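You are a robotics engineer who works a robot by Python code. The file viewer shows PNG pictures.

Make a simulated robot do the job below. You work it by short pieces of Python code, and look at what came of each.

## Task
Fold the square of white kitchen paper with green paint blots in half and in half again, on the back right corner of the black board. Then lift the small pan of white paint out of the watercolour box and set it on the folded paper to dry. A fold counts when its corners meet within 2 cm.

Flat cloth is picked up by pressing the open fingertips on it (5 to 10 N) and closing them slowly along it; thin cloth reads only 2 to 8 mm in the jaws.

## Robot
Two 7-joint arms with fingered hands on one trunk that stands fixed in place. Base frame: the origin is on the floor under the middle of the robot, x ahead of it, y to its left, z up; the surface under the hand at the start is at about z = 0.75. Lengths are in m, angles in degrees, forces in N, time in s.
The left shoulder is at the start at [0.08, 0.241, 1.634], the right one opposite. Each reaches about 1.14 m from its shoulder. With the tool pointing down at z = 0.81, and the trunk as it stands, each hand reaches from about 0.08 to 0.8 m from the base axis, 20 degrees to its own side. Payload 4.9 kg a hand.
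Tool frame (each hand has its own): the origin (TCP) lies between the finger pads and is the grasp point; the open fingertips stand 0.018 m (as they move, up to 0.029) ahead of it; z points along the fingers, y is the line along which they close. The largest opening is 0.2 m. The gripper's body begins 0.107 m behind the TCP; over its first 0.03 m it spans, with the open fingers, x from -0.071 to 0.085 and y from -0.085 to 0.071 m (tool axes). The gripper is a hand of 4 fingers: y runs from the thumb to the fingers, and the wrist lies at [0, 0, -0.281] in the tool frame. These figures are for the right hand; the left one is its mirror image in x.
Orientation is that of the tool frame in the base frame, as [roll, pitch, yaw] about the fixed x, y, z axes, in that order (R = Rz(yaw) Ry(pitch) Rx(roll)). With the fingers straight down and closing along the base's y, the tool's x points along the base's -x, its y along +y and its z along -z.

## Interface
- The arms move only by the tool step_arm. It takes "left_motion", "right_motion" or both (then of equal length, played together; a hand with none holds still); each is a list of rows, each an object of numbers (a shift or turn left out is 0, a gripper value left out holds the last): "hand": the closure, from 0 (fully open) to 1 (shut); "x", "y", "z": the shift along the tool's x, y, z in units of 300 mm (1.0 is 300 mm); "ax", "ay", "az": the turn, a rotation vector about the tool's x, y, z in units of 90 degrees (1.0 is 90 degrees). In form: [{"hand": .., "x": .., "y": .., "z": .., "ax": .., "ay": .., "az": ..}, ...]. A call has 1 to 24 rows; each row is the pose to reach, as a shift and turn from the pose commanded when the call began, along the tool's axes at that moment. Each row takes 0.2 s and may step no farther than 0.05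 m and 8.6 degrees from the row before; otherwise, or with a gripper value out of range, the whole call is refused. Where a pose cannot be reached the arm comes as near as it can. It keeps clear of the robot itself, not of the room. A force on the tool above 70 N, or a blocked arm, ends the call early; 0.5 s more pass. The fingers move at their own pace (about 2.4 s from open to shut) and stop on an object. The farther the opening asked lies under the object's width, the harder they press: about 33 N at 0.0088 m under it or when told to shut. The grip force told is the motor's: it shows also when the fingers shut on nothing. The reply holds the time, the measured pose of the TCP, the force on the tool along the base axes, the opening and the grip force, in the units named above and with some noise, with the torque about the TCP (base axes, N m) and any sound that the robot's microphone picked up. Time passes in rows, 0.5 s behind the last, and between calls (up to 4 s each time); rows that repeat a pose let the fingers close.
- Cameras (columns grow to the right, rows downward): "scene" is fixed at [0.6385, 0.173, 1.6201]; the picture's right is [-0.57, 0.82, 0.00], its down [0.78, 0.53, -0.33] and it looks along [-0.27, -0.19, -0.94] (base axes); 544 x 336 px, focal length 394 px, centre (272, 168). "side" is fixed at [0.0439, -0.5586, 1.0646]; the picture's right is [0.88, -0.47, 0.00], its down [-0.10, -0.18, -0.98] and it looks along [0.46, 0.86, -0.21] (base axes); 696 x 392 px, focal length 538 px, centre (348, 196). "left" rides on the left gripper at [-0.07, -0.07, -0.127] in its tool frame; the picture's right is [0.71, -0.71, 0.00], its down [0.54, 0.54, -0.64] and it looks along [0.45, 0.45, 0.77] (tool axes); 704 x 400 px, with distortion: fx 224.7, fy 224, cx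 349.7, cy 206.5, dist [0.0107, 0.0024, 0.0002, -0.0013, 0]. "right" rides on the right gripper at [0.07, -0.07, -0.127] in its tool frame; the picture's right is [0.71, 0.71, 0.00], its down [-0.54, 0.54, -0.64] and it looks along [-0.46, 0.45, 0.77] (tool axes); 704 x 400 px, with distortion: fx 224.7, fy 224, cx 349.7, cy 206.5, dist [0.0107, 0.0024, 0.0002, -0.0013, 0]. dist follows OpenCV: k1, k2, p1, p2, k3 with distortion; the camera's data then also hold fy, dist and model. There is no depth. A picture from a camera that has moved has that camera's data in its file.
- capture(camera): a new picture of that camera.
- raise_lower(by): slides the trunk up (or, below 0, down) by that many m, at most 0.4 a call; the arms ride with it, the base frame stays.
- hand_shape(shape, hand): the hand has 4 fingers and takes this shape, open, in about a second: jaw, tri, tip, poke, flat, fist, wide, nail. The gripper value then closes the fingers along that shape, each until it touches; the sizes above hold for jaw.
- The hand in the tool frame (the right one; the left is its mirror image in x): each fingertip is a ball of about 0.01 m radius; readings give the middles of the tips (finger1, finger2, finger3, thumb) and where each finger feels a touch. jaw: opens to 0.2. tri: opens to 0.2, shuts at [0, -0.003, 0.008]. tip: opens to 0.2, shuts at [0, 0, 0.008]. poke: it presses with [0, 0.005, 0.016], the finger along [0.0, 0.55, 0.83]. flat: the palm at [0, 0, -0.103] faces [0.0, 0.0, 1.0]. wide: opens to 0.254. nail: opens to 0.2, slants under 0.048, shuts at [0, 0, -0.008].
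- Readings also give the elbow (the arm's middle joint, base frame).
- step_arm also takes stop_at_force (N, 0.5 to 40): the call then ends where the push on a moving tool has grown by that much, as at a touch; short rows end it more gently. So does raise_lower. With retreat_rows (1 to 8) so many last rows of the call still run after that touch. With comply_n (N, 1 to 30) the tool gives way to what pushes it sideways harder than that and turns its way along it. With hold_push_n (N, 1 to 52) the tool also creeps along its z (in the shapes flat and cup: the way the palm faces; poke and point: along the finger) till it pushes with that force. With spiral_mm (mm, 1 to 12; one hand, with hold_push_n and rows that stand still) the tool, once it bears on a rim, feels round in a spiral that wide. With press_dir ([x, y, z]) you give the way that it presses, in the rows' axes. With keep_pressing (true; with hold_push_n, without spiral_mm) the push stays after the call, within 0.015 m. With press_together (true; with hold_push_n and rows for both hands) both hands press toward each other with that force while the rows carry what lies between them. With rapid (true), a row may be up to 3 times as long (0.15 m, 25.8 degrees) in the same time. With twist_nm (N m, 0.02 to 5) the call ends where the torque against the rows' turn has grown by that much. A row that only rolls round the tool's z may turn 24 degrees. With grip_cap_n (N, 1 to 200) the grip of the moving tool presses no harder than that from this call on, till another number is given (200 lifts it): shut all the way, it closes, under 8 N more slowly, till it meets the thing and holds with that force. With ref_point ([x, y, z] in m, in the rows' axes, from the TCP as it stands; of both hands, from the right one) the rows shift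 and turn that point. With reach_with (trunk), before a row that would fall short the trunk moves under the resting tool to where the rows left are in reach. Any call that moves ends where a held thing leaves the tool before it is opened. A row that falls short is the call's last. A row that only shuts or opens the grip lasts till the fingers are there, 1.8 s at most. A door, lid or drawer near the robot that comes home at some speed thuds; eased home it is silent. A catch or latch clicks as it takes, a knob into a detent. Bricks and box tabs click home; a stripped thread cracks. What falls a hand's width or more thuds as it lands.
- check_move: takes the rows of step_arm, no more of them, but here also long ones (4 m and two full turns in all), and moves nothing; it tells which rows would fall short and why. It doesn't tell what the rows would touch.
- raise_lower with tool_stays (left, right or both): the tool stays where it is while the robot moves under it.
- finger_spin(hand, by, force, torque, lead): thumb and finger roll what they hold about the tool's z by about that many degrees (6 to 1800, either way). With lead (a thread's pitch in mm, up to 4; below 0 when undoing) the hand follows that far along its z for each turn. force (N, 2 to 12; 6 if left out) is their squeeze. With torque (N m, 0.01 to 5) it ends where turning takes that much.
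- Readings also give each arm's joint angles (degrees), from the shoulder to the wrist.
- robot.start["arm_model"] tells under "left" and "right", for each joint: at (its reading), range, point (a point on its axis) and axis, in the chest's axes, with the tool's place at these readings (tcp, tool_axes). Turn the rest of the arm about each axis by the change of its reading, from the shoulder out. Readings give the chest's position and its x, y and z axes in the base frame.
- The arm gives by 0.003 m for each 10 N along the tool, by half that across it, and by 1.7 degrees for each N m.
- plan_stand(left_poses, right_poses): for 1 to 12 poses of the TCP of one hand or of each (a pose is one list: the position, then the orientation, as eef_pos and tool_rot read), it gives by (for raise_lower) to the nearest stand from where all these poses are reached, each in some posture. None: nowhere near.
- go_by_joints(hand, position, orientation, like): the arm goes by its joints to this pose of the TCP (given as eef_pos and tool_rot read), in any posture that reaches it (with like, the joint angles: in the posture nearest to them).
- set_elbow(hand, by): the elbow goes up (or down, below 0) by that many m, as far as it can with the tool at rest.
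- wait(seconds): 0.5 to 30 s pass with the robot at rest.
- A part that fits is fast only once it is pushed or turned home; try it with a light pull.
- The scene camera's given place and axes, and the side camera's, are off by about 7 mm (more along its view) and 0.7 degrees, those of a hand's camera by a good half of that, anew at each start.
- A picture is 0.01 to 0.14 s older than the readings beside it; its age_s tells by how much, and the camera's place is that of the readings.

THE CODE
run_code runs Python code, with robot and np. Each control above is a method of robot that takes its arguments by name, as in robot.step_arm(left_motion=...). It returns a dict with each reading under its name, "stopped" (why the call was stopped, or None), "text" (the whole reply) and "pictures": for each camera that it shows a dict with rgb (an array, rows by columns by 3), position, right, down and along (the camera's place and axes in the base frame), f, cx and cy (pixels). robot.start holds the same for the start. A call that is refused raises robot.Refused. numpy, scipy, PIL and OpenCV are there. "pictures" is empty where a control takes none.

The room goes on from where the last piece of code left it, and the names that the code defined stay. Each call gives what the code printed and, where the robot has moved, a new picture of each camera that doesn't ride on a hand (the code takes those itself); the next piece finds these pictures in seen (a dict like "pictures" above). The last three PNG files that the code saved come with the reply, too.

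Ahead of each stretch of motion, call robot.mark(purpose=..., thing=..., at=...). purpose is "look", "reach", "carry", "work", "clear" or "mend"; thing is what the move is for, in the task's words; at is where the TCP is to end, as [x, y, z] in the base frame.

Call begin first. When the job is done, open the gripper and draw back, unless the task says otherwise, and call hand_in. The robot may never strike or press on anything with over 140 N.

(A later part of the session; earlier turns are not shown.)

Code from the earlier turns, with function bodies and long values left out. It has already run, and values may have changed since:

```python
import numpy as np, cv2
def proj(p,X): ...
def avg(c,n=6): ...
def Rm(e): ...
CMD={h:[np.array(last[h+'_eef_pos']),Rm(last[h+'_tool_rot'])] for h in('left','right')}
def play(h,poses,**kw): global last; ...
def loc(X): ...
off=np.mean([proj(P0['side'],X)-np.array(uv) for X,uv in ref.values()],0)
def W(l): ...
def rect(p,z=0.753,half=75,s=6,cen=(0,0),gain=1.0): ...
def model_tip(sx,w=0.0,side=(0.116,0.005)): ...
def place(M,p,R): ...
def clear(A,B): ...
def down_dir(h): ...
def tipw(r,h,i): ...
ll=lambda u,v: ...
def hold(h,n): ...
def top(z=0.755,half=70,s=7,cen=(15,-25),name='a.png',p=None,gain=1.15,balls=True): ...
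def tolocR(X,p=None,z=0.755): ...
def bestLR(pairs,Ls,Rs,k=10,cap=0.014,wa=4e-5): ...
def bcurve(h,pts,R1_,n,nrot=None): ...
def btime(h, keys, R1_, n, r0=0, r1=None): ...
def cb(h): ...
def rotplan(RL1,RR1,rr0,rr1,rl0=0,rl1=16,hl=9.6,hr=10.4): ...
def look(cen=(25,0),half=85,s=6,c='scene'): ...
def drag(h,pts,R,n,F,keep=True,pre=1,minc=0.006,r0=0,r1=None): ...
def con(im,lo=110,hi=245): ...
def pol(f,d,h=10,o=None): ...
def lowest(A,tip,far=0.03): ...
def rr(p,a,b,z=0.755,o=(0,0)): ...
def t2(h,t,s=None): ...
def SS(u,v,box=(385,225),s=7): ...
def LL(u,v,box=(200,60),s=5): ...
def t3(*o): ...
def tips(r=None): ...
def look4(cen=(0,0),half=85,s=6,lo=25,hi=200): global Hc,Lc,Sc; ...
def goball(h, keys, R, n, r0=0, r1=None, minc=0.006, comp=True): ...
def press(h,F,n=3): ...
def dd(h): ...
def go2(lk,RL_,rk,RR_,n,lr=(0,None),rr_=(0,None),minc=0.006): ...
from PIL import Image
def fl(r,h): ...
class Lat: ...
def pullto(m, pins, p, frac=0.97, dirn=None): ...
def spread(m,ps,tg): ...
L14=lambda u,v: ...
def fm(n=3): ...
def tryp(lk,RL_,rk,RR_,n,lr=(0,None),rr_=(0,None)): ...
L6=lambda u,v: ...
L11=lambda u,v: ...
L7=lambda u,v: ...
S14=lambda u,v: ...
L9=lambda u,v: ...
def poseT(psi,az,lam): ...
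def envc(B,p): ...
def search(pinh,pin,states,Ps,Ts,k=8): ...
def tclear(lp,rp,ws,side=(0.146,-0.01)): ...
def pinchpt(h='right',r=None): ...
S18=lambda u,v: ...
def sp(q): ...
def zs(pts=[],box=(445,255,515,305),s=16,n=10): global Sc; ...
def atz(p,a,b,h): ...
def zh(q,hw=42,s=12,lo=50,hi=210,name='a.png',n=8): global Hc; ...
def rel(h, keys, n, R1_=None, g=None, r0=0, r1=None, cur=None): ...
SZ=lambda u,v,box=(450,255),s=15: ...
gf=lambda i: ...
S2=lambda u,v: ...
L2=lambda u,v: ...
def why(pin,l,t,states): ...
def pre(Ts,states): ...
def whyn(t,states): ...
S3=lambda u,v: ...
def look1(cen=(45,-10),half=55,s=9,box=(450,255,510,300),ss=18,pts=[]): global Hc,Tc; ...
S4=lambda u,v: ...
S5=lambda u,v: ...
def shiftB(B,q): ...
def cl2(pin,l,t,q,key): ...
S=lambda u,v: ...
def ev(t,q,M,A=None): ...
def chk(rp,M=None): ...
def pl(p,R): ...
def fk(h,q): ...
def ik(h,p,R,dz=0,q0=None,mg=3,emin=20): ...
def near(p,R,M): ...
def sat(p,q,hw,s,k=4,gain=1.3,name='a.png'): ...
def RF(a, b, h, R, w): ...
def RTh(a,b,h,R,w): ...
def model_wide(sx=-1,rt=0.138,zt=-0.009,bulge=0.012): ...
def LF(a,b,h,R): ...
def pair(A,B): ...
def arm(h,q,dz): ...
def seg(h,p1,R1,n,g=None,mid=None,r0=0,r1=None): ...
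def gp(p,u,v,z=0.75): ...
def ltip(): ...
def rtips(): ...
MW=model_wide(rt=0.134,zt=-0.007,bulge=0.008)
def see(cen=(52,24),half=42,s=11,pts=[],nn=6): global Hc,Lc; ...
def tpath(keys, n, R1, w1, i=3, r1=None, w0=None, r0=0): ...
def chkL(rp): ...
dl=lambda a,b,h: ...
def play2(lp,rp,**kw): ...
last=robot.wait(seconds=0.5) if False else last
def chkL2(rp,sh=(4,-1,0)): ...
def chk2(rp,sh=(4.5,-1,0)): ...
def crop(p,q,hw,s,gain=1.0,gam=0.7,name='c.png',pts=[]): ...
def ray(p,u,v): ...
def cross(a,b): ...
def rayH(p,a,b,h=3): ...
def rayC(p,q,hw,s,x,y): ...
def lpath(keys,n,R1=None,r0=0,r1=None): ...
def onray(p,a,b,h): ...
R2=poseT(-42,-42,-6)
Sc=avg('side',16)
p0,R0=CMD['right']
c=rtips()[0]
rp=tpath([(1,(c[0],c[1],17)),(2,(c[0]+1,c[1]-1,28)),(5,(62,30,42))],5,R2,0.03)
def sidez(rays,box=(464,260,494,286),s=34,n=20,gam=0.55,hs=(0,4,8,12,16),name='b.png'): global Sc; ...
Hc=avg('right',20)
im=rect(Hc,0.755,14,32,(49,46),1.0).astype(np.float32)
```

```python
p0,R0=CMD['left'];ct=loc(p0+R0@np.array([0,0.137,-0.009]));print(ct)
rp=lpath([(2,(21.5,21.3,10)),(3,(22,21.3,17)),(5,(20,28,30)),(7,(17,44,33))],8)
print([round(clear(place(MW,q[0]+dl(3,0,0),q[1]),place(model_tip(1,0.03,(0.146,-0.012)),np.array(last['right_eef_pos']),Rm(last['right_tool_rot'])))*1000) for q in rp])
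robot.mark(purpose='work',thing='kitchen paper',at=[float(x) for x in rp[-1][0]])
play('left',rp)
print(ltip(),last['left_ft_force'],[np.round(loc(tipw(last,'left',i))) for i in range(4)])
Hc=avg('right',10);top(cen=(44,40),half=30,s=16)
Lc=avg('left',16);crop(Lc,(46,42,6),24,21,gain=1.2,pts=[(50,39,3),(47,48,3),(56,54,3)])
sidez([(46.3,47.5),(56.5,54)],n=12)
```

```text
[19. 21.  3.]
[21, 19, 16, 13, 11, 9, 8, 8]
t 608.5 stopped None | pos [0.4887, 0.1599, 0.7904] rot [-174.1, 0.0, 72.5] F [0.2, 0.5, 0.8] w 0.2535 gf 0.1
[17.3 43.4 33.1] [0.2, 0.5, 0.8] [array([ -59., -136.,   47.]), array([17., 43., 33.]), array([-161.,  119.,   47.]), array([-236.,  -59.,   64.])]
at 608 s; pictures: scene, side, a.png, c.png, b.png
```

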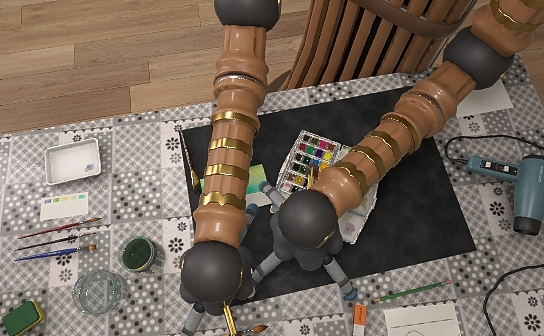

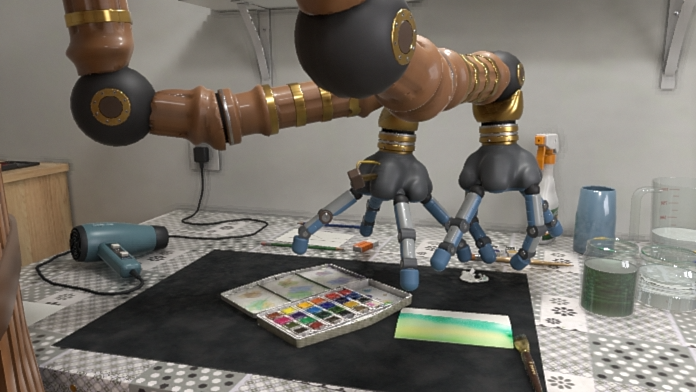

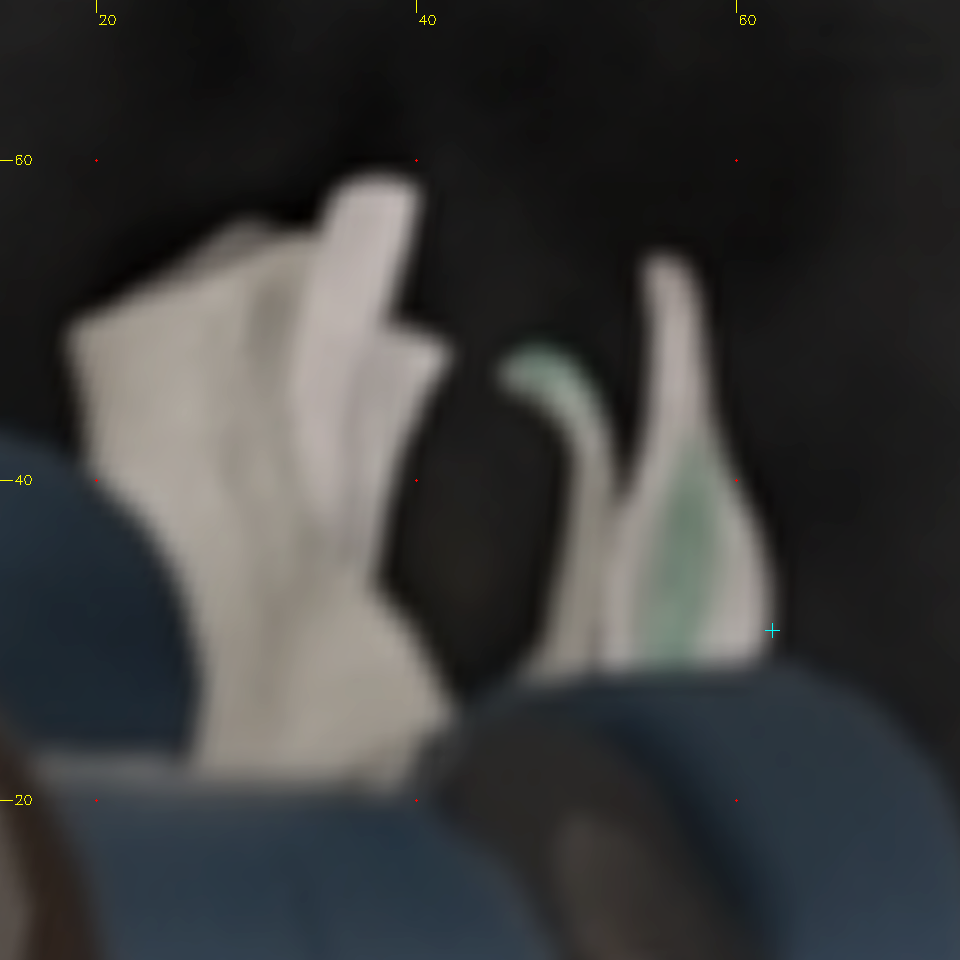

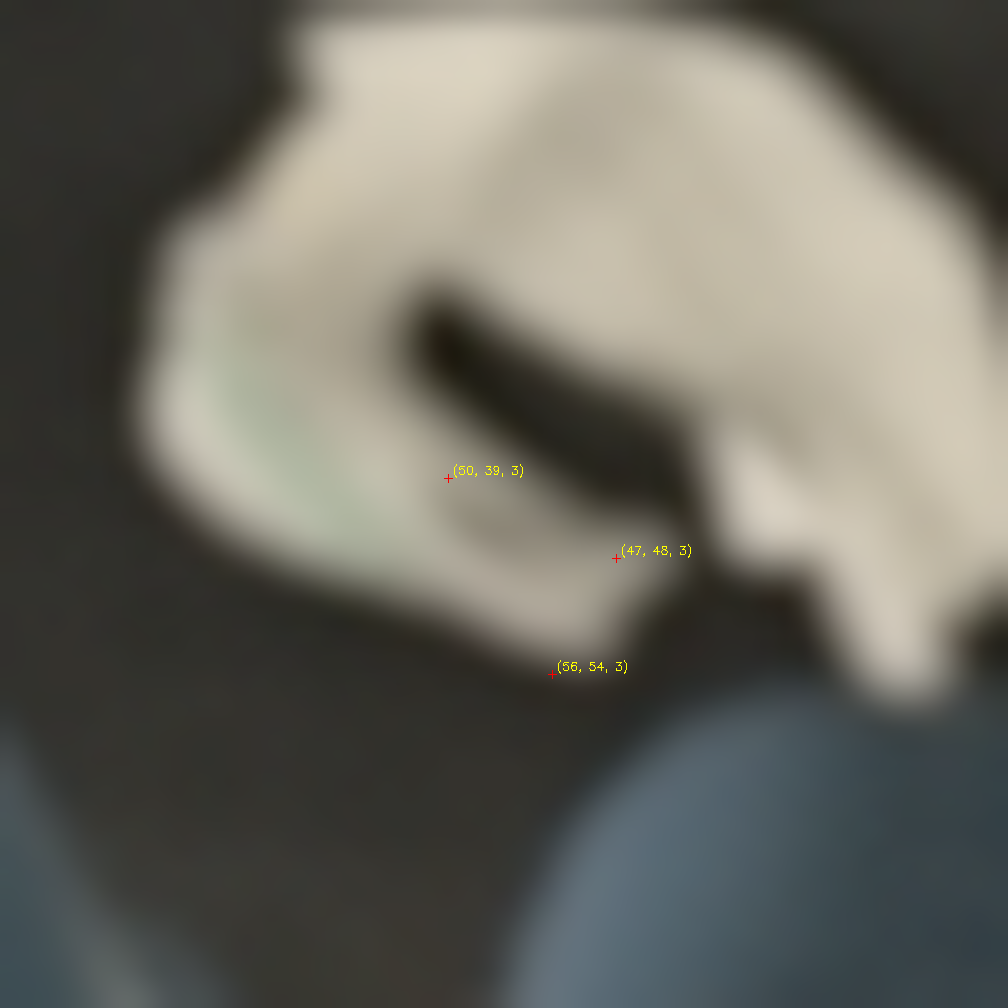

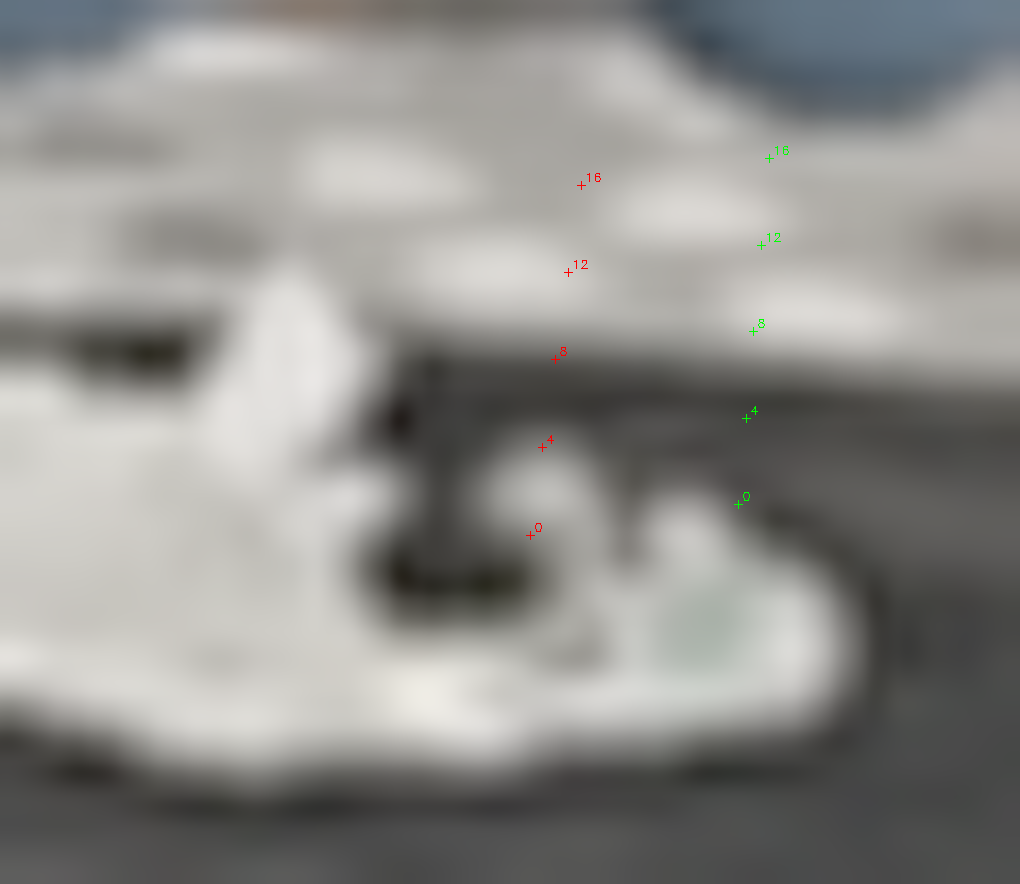

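```python
rp=lpath([(3,(19,22,29)),(5,(19.3,18.5,19)),(7,(19.3,18.5,12)),(10,(16.8,18,0.5))],11)
robot.mark(purpose='work',thing='kitchen paper',at=[float(x) for x in rp[-1][0]])
play('left',rp)
print(ltip(),last['left_ft_force'],[np.round(loc(tipw(last,'left',i))) for i in range(4)])
Hc=avg('right',6);top(cen=(44,34),half=32,s=15)
Lc=avg('left',8);crop(Lc,(36,25,6),28,18,gain=1.2,pts=[(46,18,3),(39,10,3)])
zs([(46,18,3)],box=(450,250,510,295),s=17,n=6)
```

```text
t 610.8 stopped None | pos [0.4739, 0.1388, 0.7617] rot [-176.0, -0.2, 72.4] F [-2.2, 1.1, 8.7] w 0.2535 gf 0.1
[21.3 18.2  9.6] [-2.2, 1.1, 8.7] [array([ -58., -162.,   18.]), array([21., 18., 10.]), array([-159.,   94.,   19.]), array([-235.,  -84.,   31.])]
at 611 s; pictures: scene, side, a.png, c.png, b.png
```

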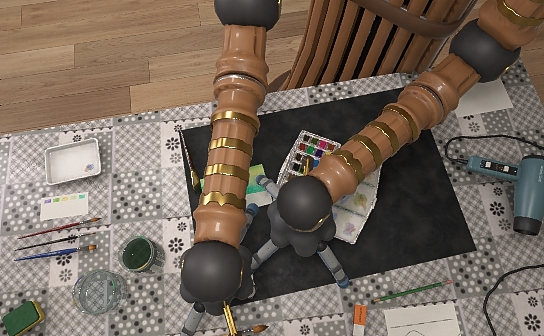

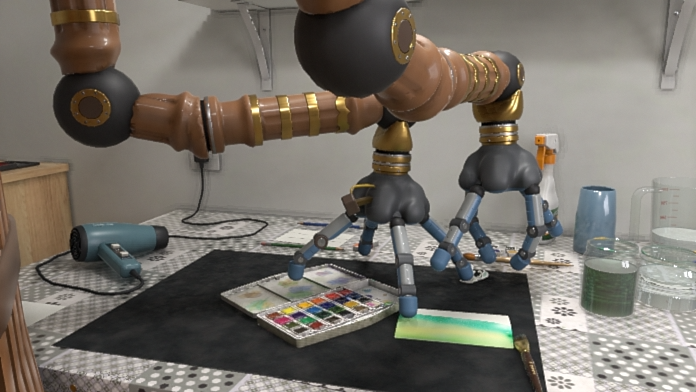

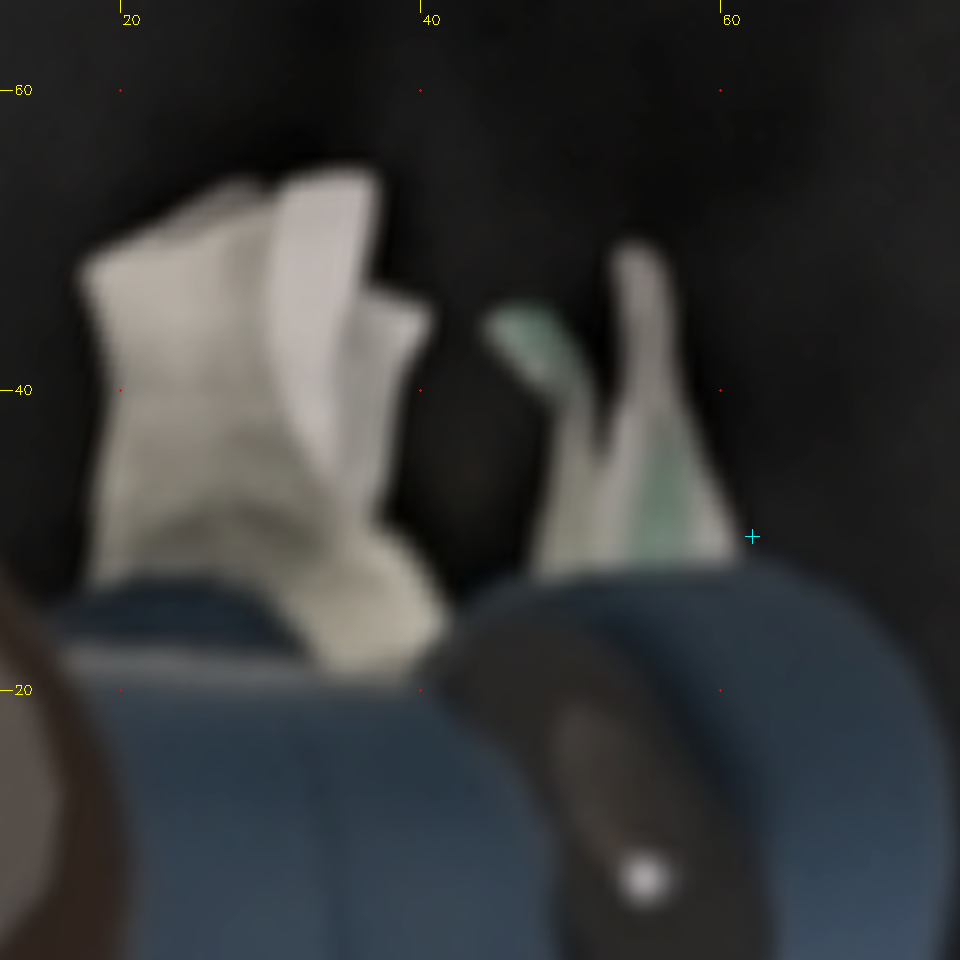

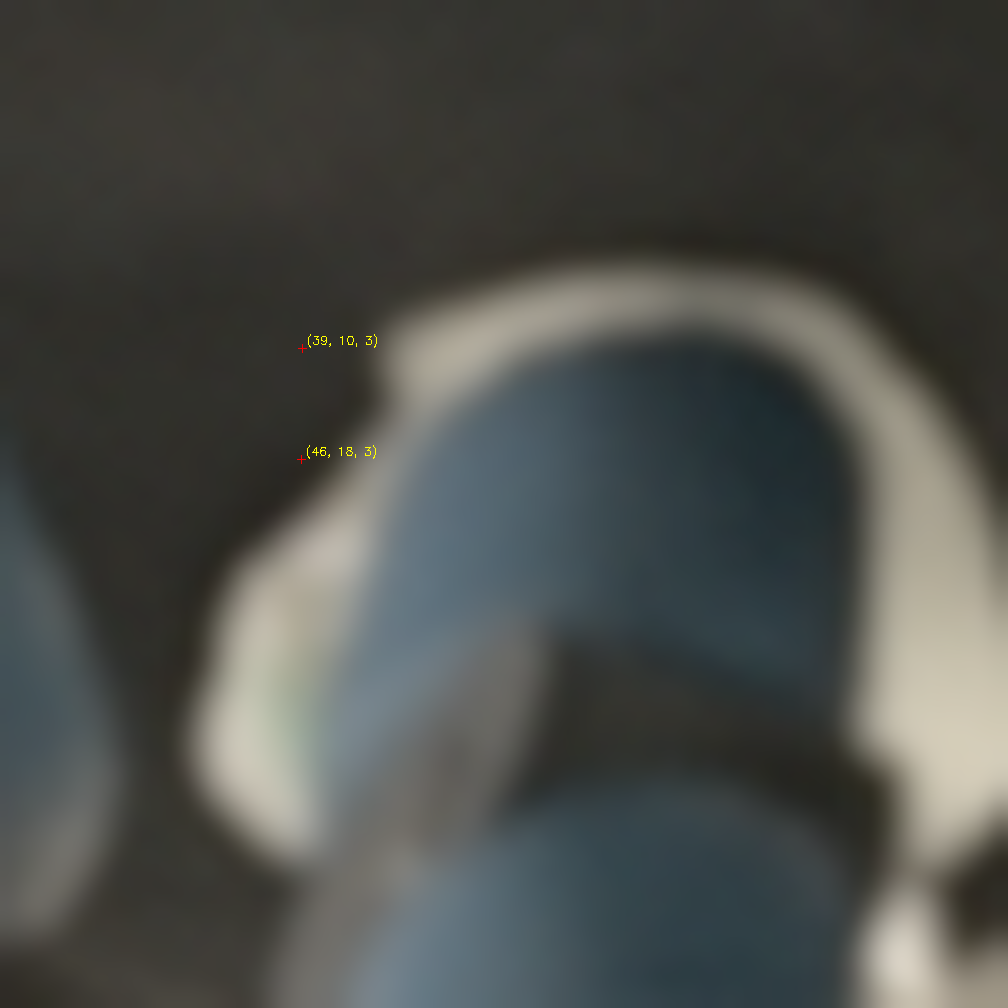

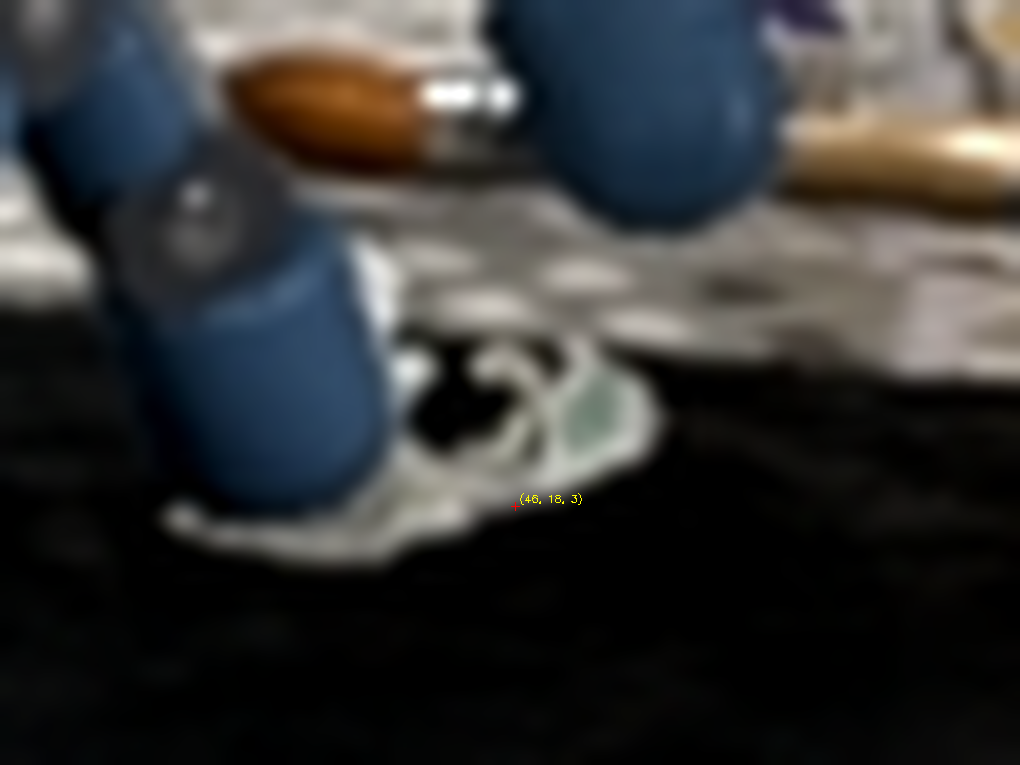

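```python
rp=tpath([(2,(53,23,30)),(4,(48,20.5,20)),(6,(47,20,14))],6,R2,0.03)
cl=chk2(rp,(3,-0.5,0));print(cl)
if min(c[0] for c in cl)>=1:
    robot.mark(purpose='work',thing='kitchen paper',at=[float(x) for x in rp[-1][0]])
    play('right',rp)
    play('right',hold('right',4),hold_push_n=8,press_dir=down_dir('right'))
    print(rtips(),ltip(),last['left_ft_force'])
    Hc=avg('right',6);top(cen=(44,34),half=32,s=15)
    Lc=avg('left',8);crop(Lc,(36,25,6),28,18,gain=1.2,pts=[(46,18,3),(39,10,3)])
    zs([(46,18,3)],box=(450,250,510,295),s=17,n=6)
```

```text
[(17, 63), (11, 65), (6, 66), (3, 67), (1, 68), (1, 68)]
t 612.6 stopped None | pos [0.6322, 0.0591, 0.7769] rot [173.7, 0.0, 8.6] F [-0.2, -0.1, -0.1] w 0.0304 gf 0.0
t 613.8 stopped None | pos [0.6326, 0.0601, 0.7738] rot [174.3, -0.1, 8.6] F [-1.5, 1.8, 8.8] w 0.0291 gf 0.1
(array([48.2, 20.3, 12.1]), array([ 82.1, -10.6,  16.4])) [18.8 16.9 10.1] [1.7, -1.1, 7.0]
at 614 s; pictures: scene, side, a.png, c.png, b.png
```

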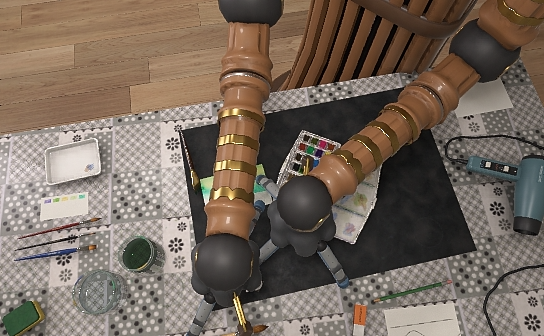

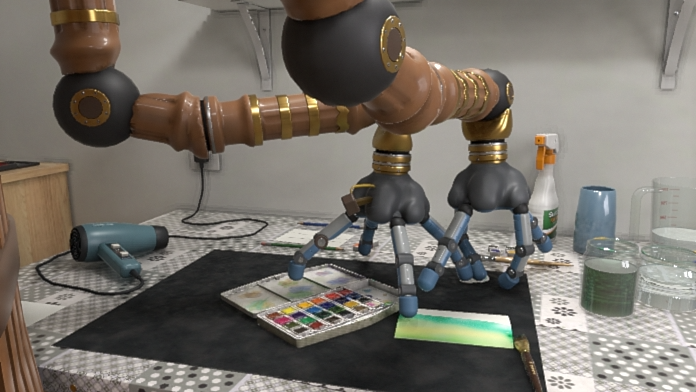

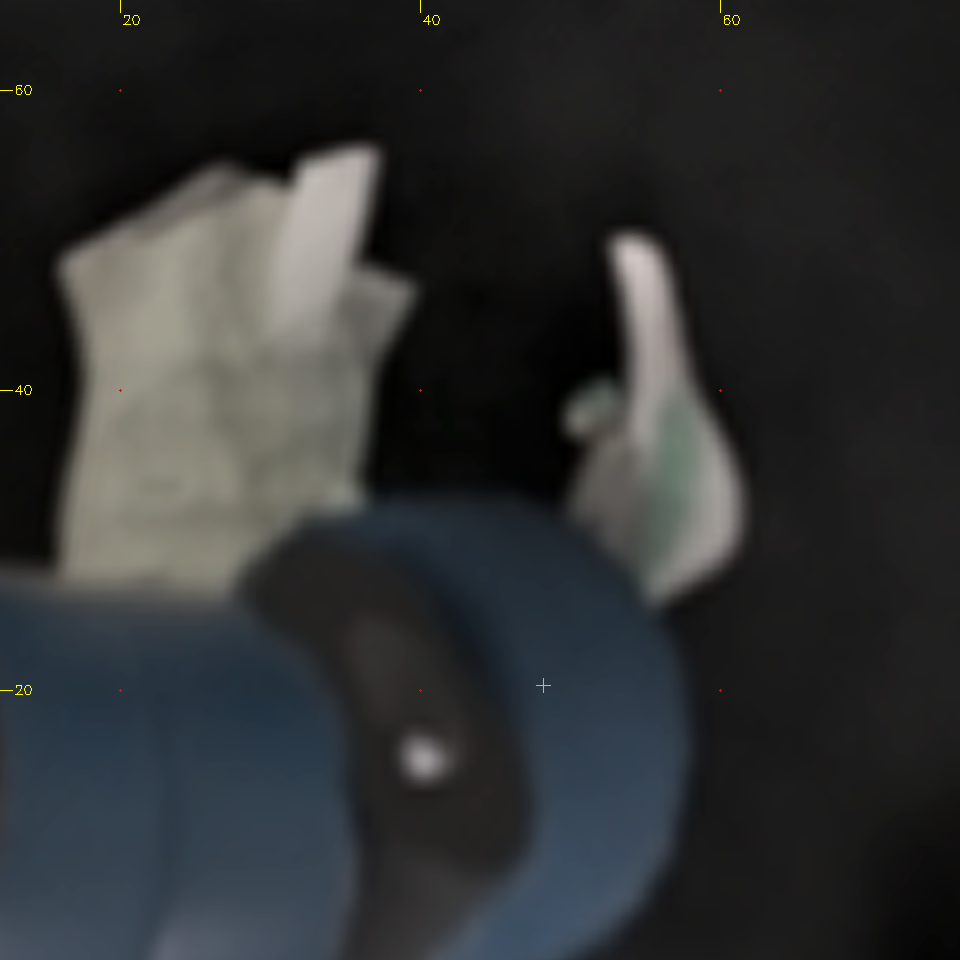

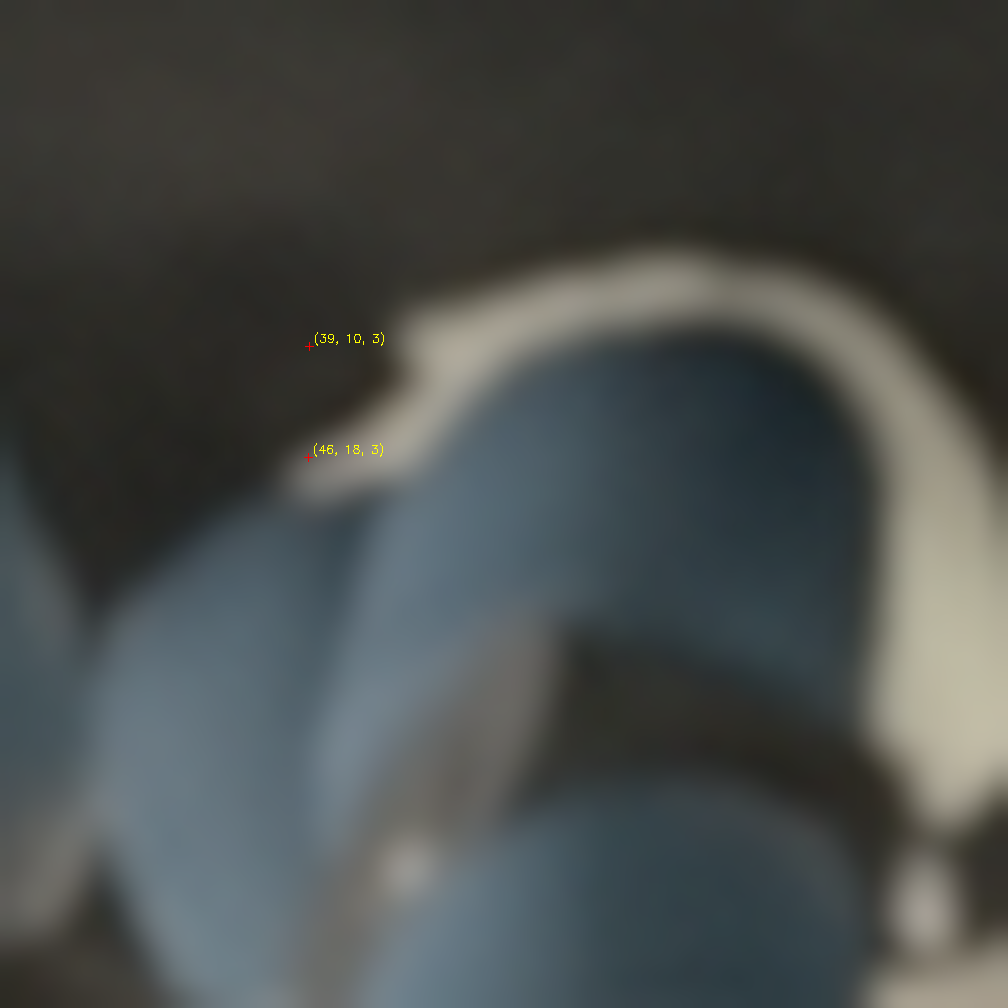

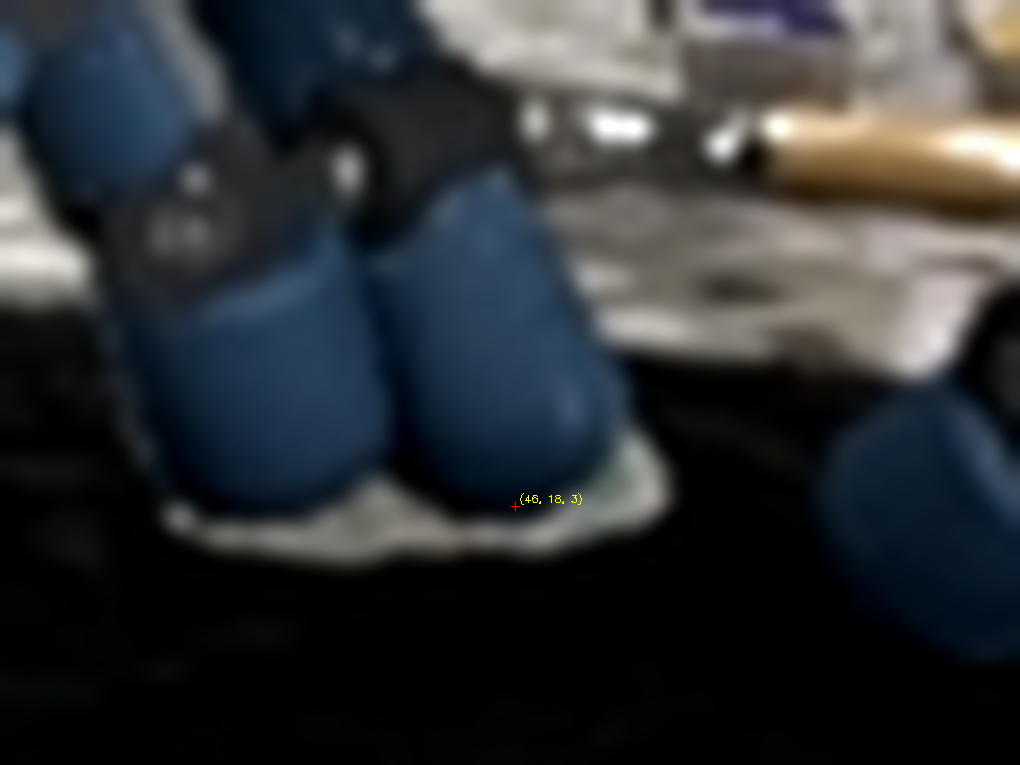

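```python
p0,R0=CMD['right']
rp=[(p0+dl(12*t,-0.5*t,0),R0,None) for t in np.linspace(1/6,1,6)]+[(p0+dl(12,-0.5,0),R0,None)]
play('right',rp,hold_push_n=8,press_dir=down_dir('right'))
print(rtips(),ltip(),last['left_ft_force'])
Hc=avg('right',6);top(cen=(44,34),half=32,s=15)
Lc=avg('left',8);crop(Lc,(40,25,6),28,18,gain=1.2,pts=[(46,18,3),(39,10,3)])
zs([(46,18,3)],box=(450,250,510,295),s=17,n=6)
```

```text
t 615.7 stopped None | pos [0.6407, 0.0544, 0.7759] rot [174.4, 0.2, 8.9] F [-2.8, 2.9, 6.6] w 0.0278 gf 0.1
(array([54.9, 23.2, 12.8]), array([92. , -9.8, 18.5])) [20.1 18.3  9.4] [2.0, -0.3, 7.3]
at 616 s; pictures: scene, side, a.png, c.png, b.png
```

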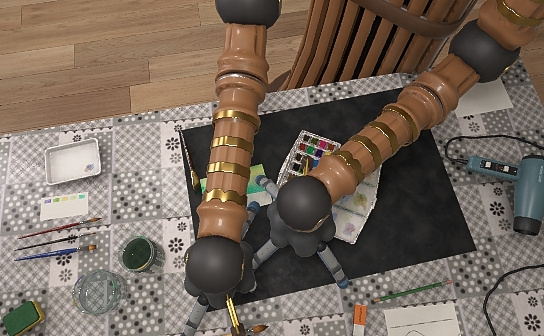

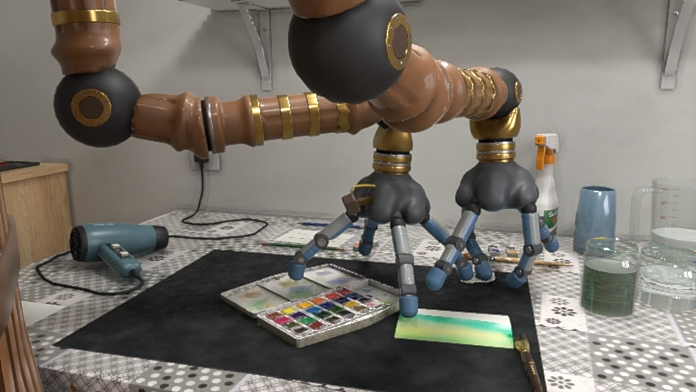

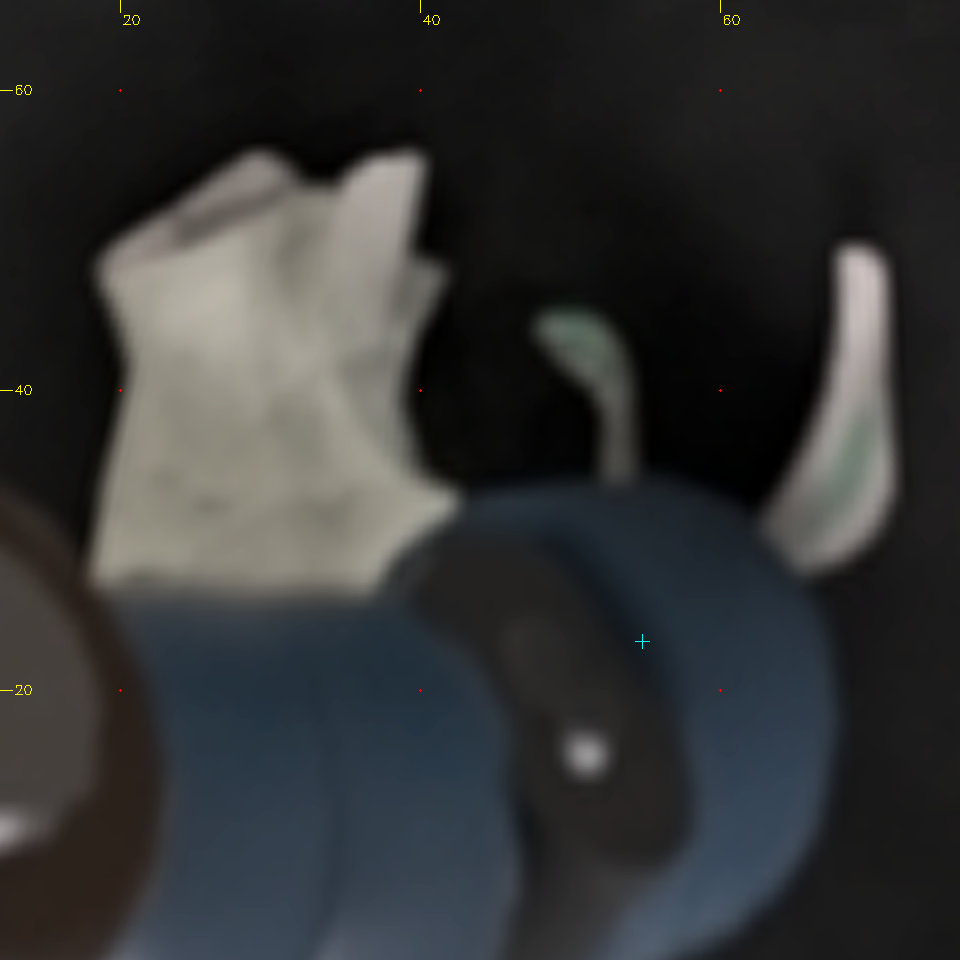

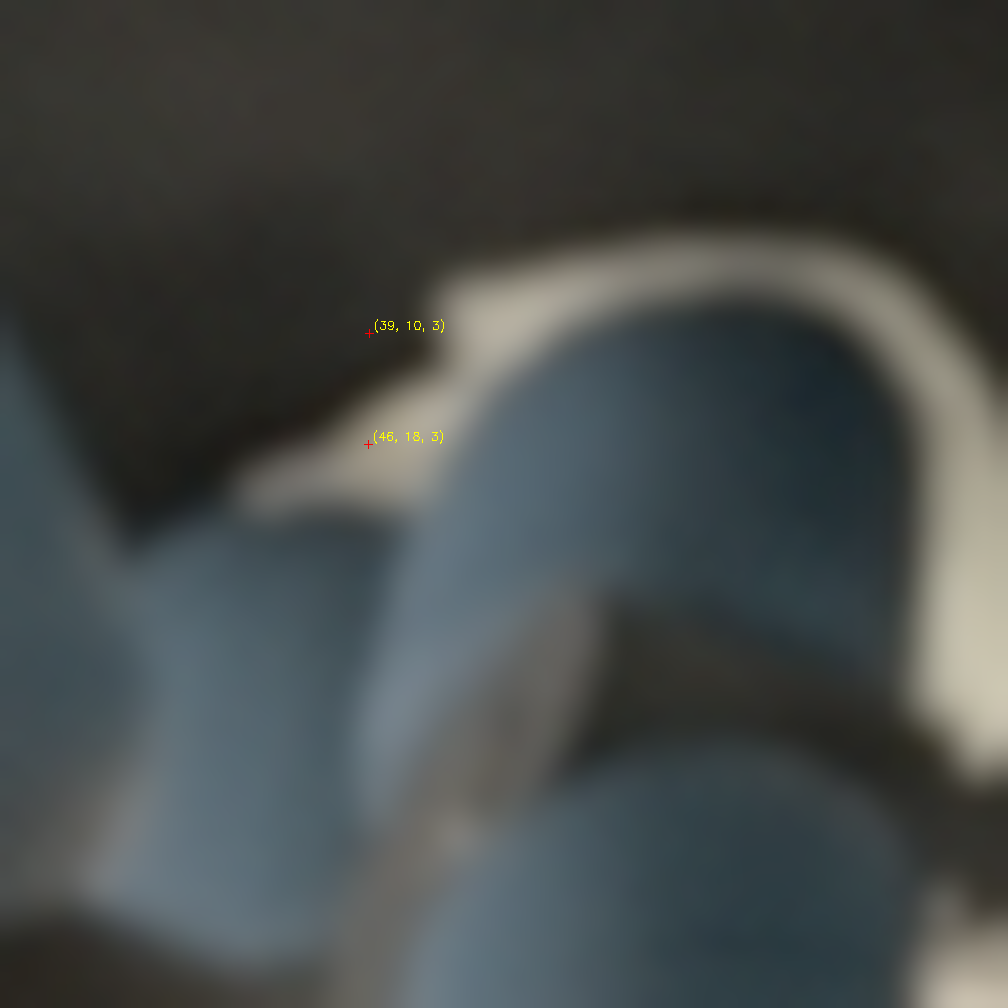

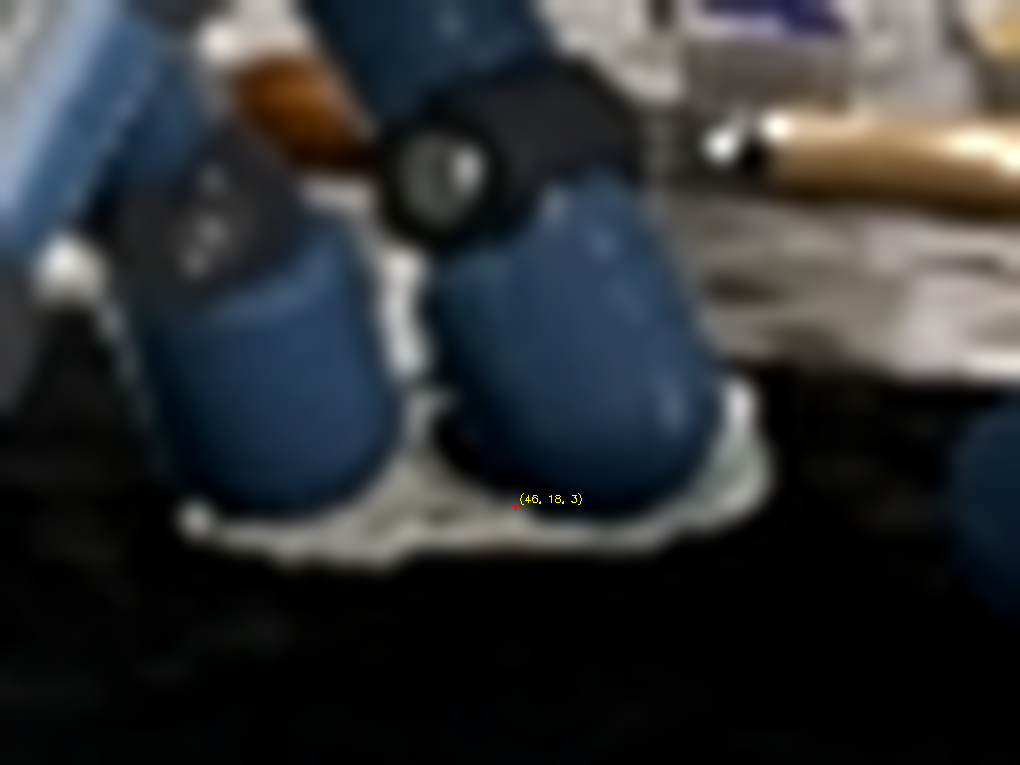

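```python
c=rtips()[0]
rp=tpath([(1,(c[0]-1,c[1],18)),(2,(c[0],c[1]-2,28)),(5,(74,0,44))],5,poseT(-25,-25,-4),0.03)
print(chk2(rp,(3,-0.5,0)))
play('right',rp)
print(rtips(),ltip(),last['left_ft_force'])
Hc=avg('right',6);top(cen=(44,32),half=32,s=15)
Lc=avg('left',8);crop(Lc,(44,28,6),28,18,gain=1.2,pts=[(46,18,3),(39,10,3)])
zs([(46,18,3)],box=(450,250,510,295),s=17,n=6)
```

```text
[(8, 58), (10, 56), (14, 51), (20, 43), (29, 32)]
t 617.5 stopped None | pos [0.6482, 0.024, 0.8031] rot [175.4, 0.2, 25.2] F [-0.3, 0.4, -0.6] w 0.029 gf 0.1
(array([76.8, -2. , 41.4]), array([120.8, -22.7,  45.2])) [18.3 17.7  9.9] [-0.4, -0.7, 7.6]
at 617 s; pictures: scene, side, a.png, c.png, b.png
```

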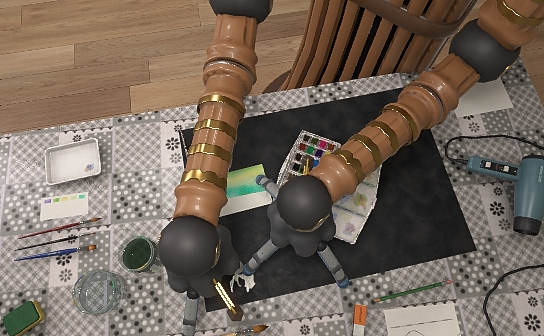

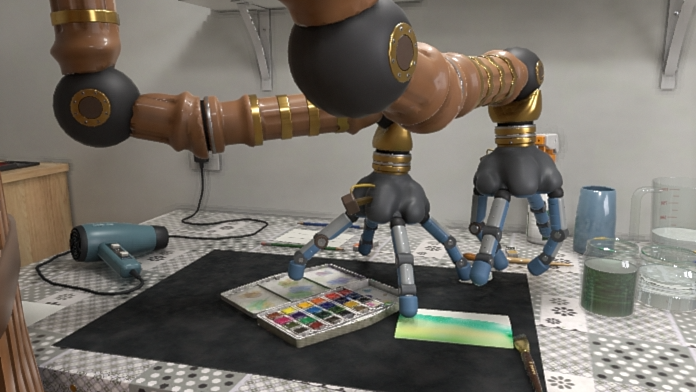

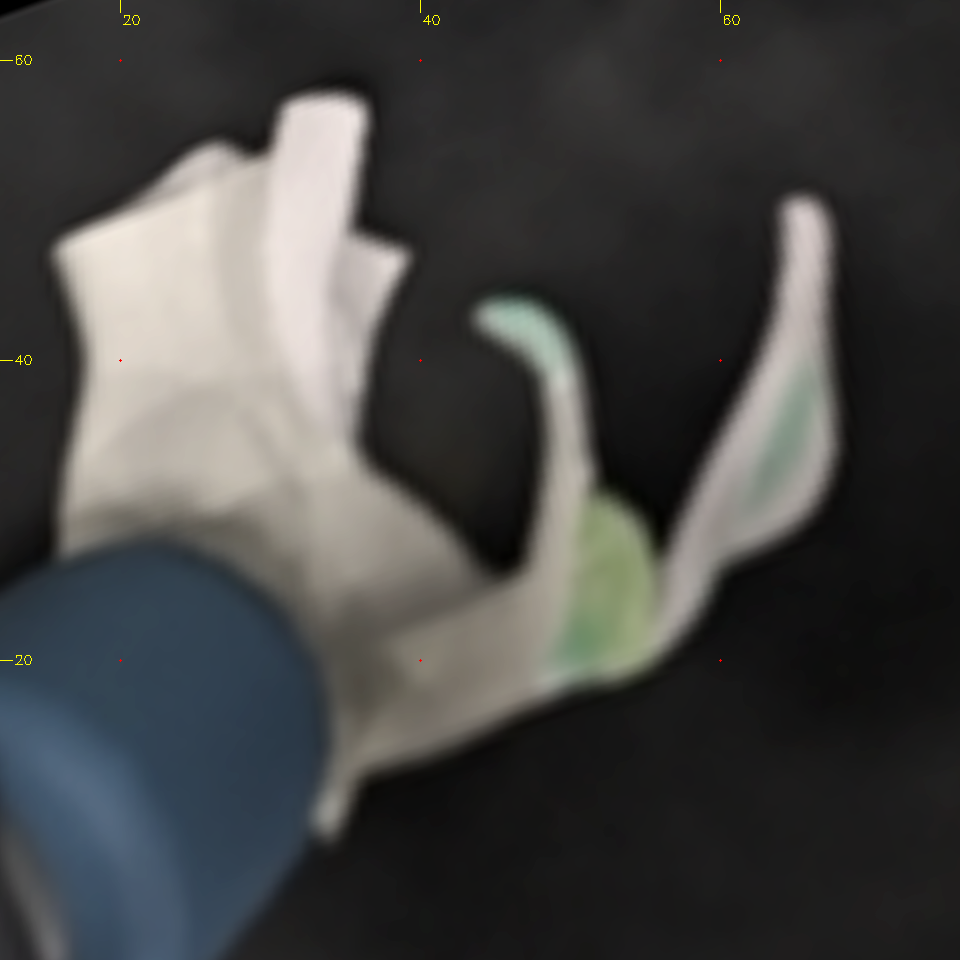

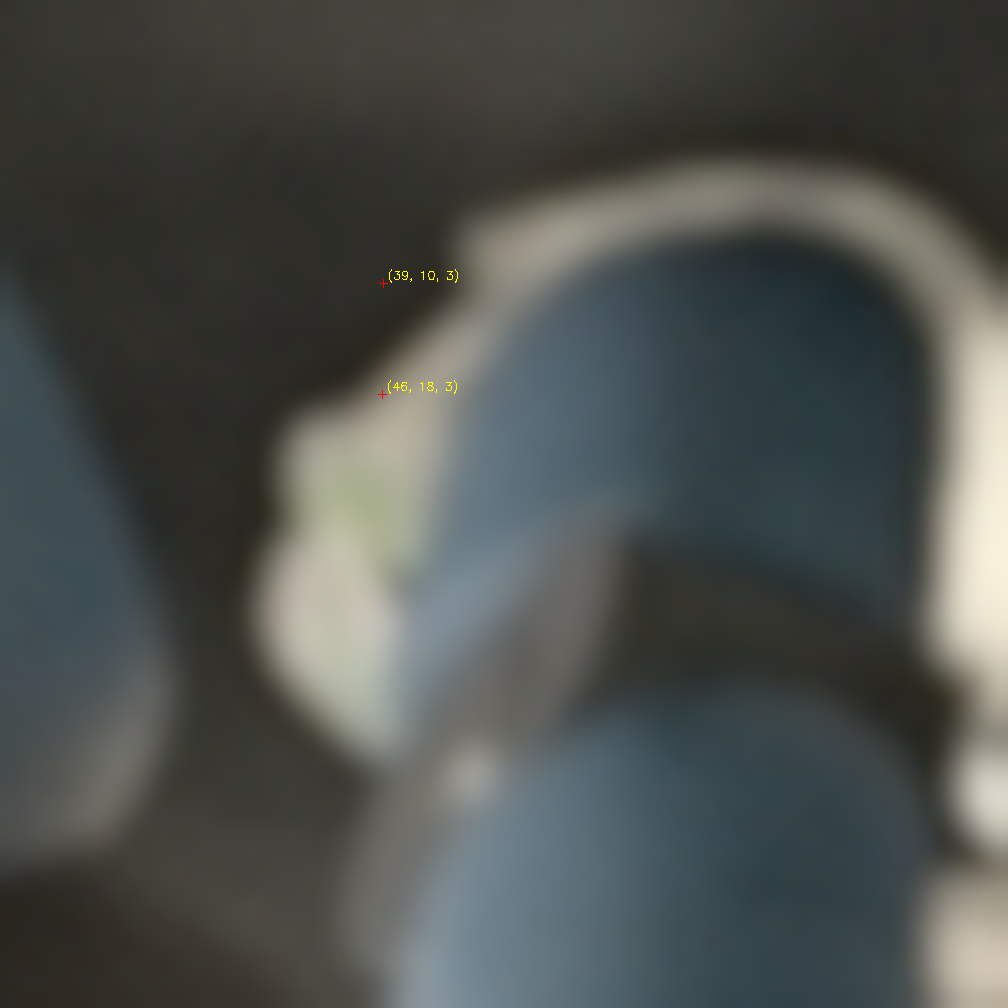

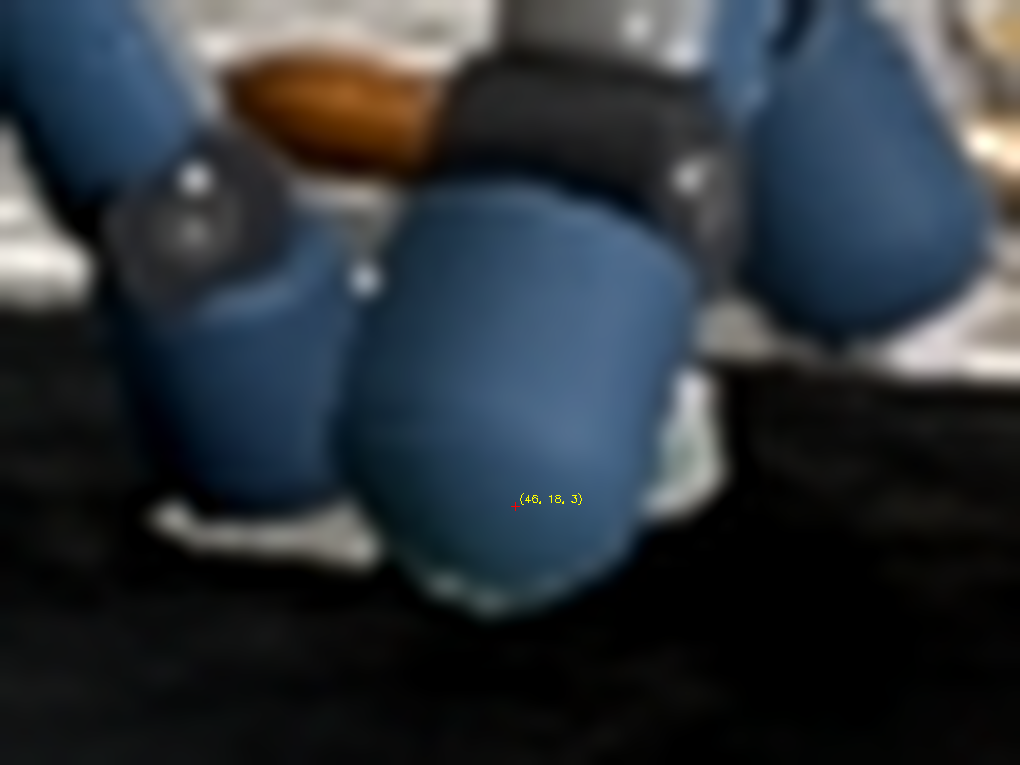

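```python
H_e=Hc
for psi in (5,-10,-20):
    R3=poseT(psi,psi,-5)
    rp=tpath([(3,(52,40,44)),(6,(26,48,34)),(8,(22.4,47.5,21)),(10,(22.4,47.3,14))],10,R3,0.03,r1=6)
    print(psi,chk2(rp,(3,-0.5,0)),chk2(tpath([(3,(21,62,11))],3,R3,0.03)[-1:],(3,-0.5,0)),[np.round(loc(q[0]+q[1]@np.array([s*0.146,0,-0.012]))) for q in rp[-1:] for s in (1,-1)])
```

```text
5 [(24, 48), (21, 65), (22, 81), (20, 96), (16, 108), (13, 108), (11, 110), (10, 112), (10, 112), (10, 112)] [(24, 111)] [array([ 31., 196.,  39.]), array([ 56., -95.,  39.])]
-10 [(24, 47), (23, 63), (23, 76), (21, 88), (16, 98), (13, 104), (12, 105), (11, 105), (10, 105), (10, 105)] [(24, 116)] [array([ 69., 189.,  39.]), array([ 18., -99.,  39.])]
-20 [(24, 47), (23, 62), (23, 74), (20, 84), (16, 94), (13, 99), (11, 100), (11, 100), (10, 100), (10, 100)] [(15, 110)] [array([ 92., 178.,  39.]), array([ -8., -96.,  39.])]
at 617 s; pictures: none, as the robot has not moved
```

```python
R3=poseT(-10,-10,-5)
rp=tpath([(3,(52,40,44)),(6,(26,48,34)),(8,(21.8,46.8,21)),(10,(21.6,46.3,14.5))],10,R3,0.03,r1=6)
robot.mark(purpose='work',thing='kitchen paper',at=[float(x) for x in rp[-1][0]])
play('right',rp)
play('right',hold('right',4),hold_push_n=8,press_dir=down_dir('right'))
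print(rtips(),ltip(),last['left_ft_force'])
Hc=avg('right',6);top(cen=(36,38),half=34,s=14)
Lc=avg('left',8);crop(Lc,(22,40,6),28,18,gain=1.3,pts=[(16,47,3)])
```

```text
t 619.7 stopped None | pos [0.6428, 0.0998, 0.7753] rot [174.7, 0.4, 40.1] F [0.2, 0.4, -0.3] w 0.029 gf 0.0
t 620.8 stopped None | pos [0.6413, 0.0998, 0.7724] rot [175.0, 0.2, 40.0] F [-1.0, 1.5, 7.8] w 0.0297 gf 0.2
(array([23.6, 46.7, 11.5]), array([69.5, 37.5, 14.7])) [18.5 17.8  8.1] [-0.3, -0.9, 7.3]
at 621 s; pictures: scene, side, a.png, c.png
```

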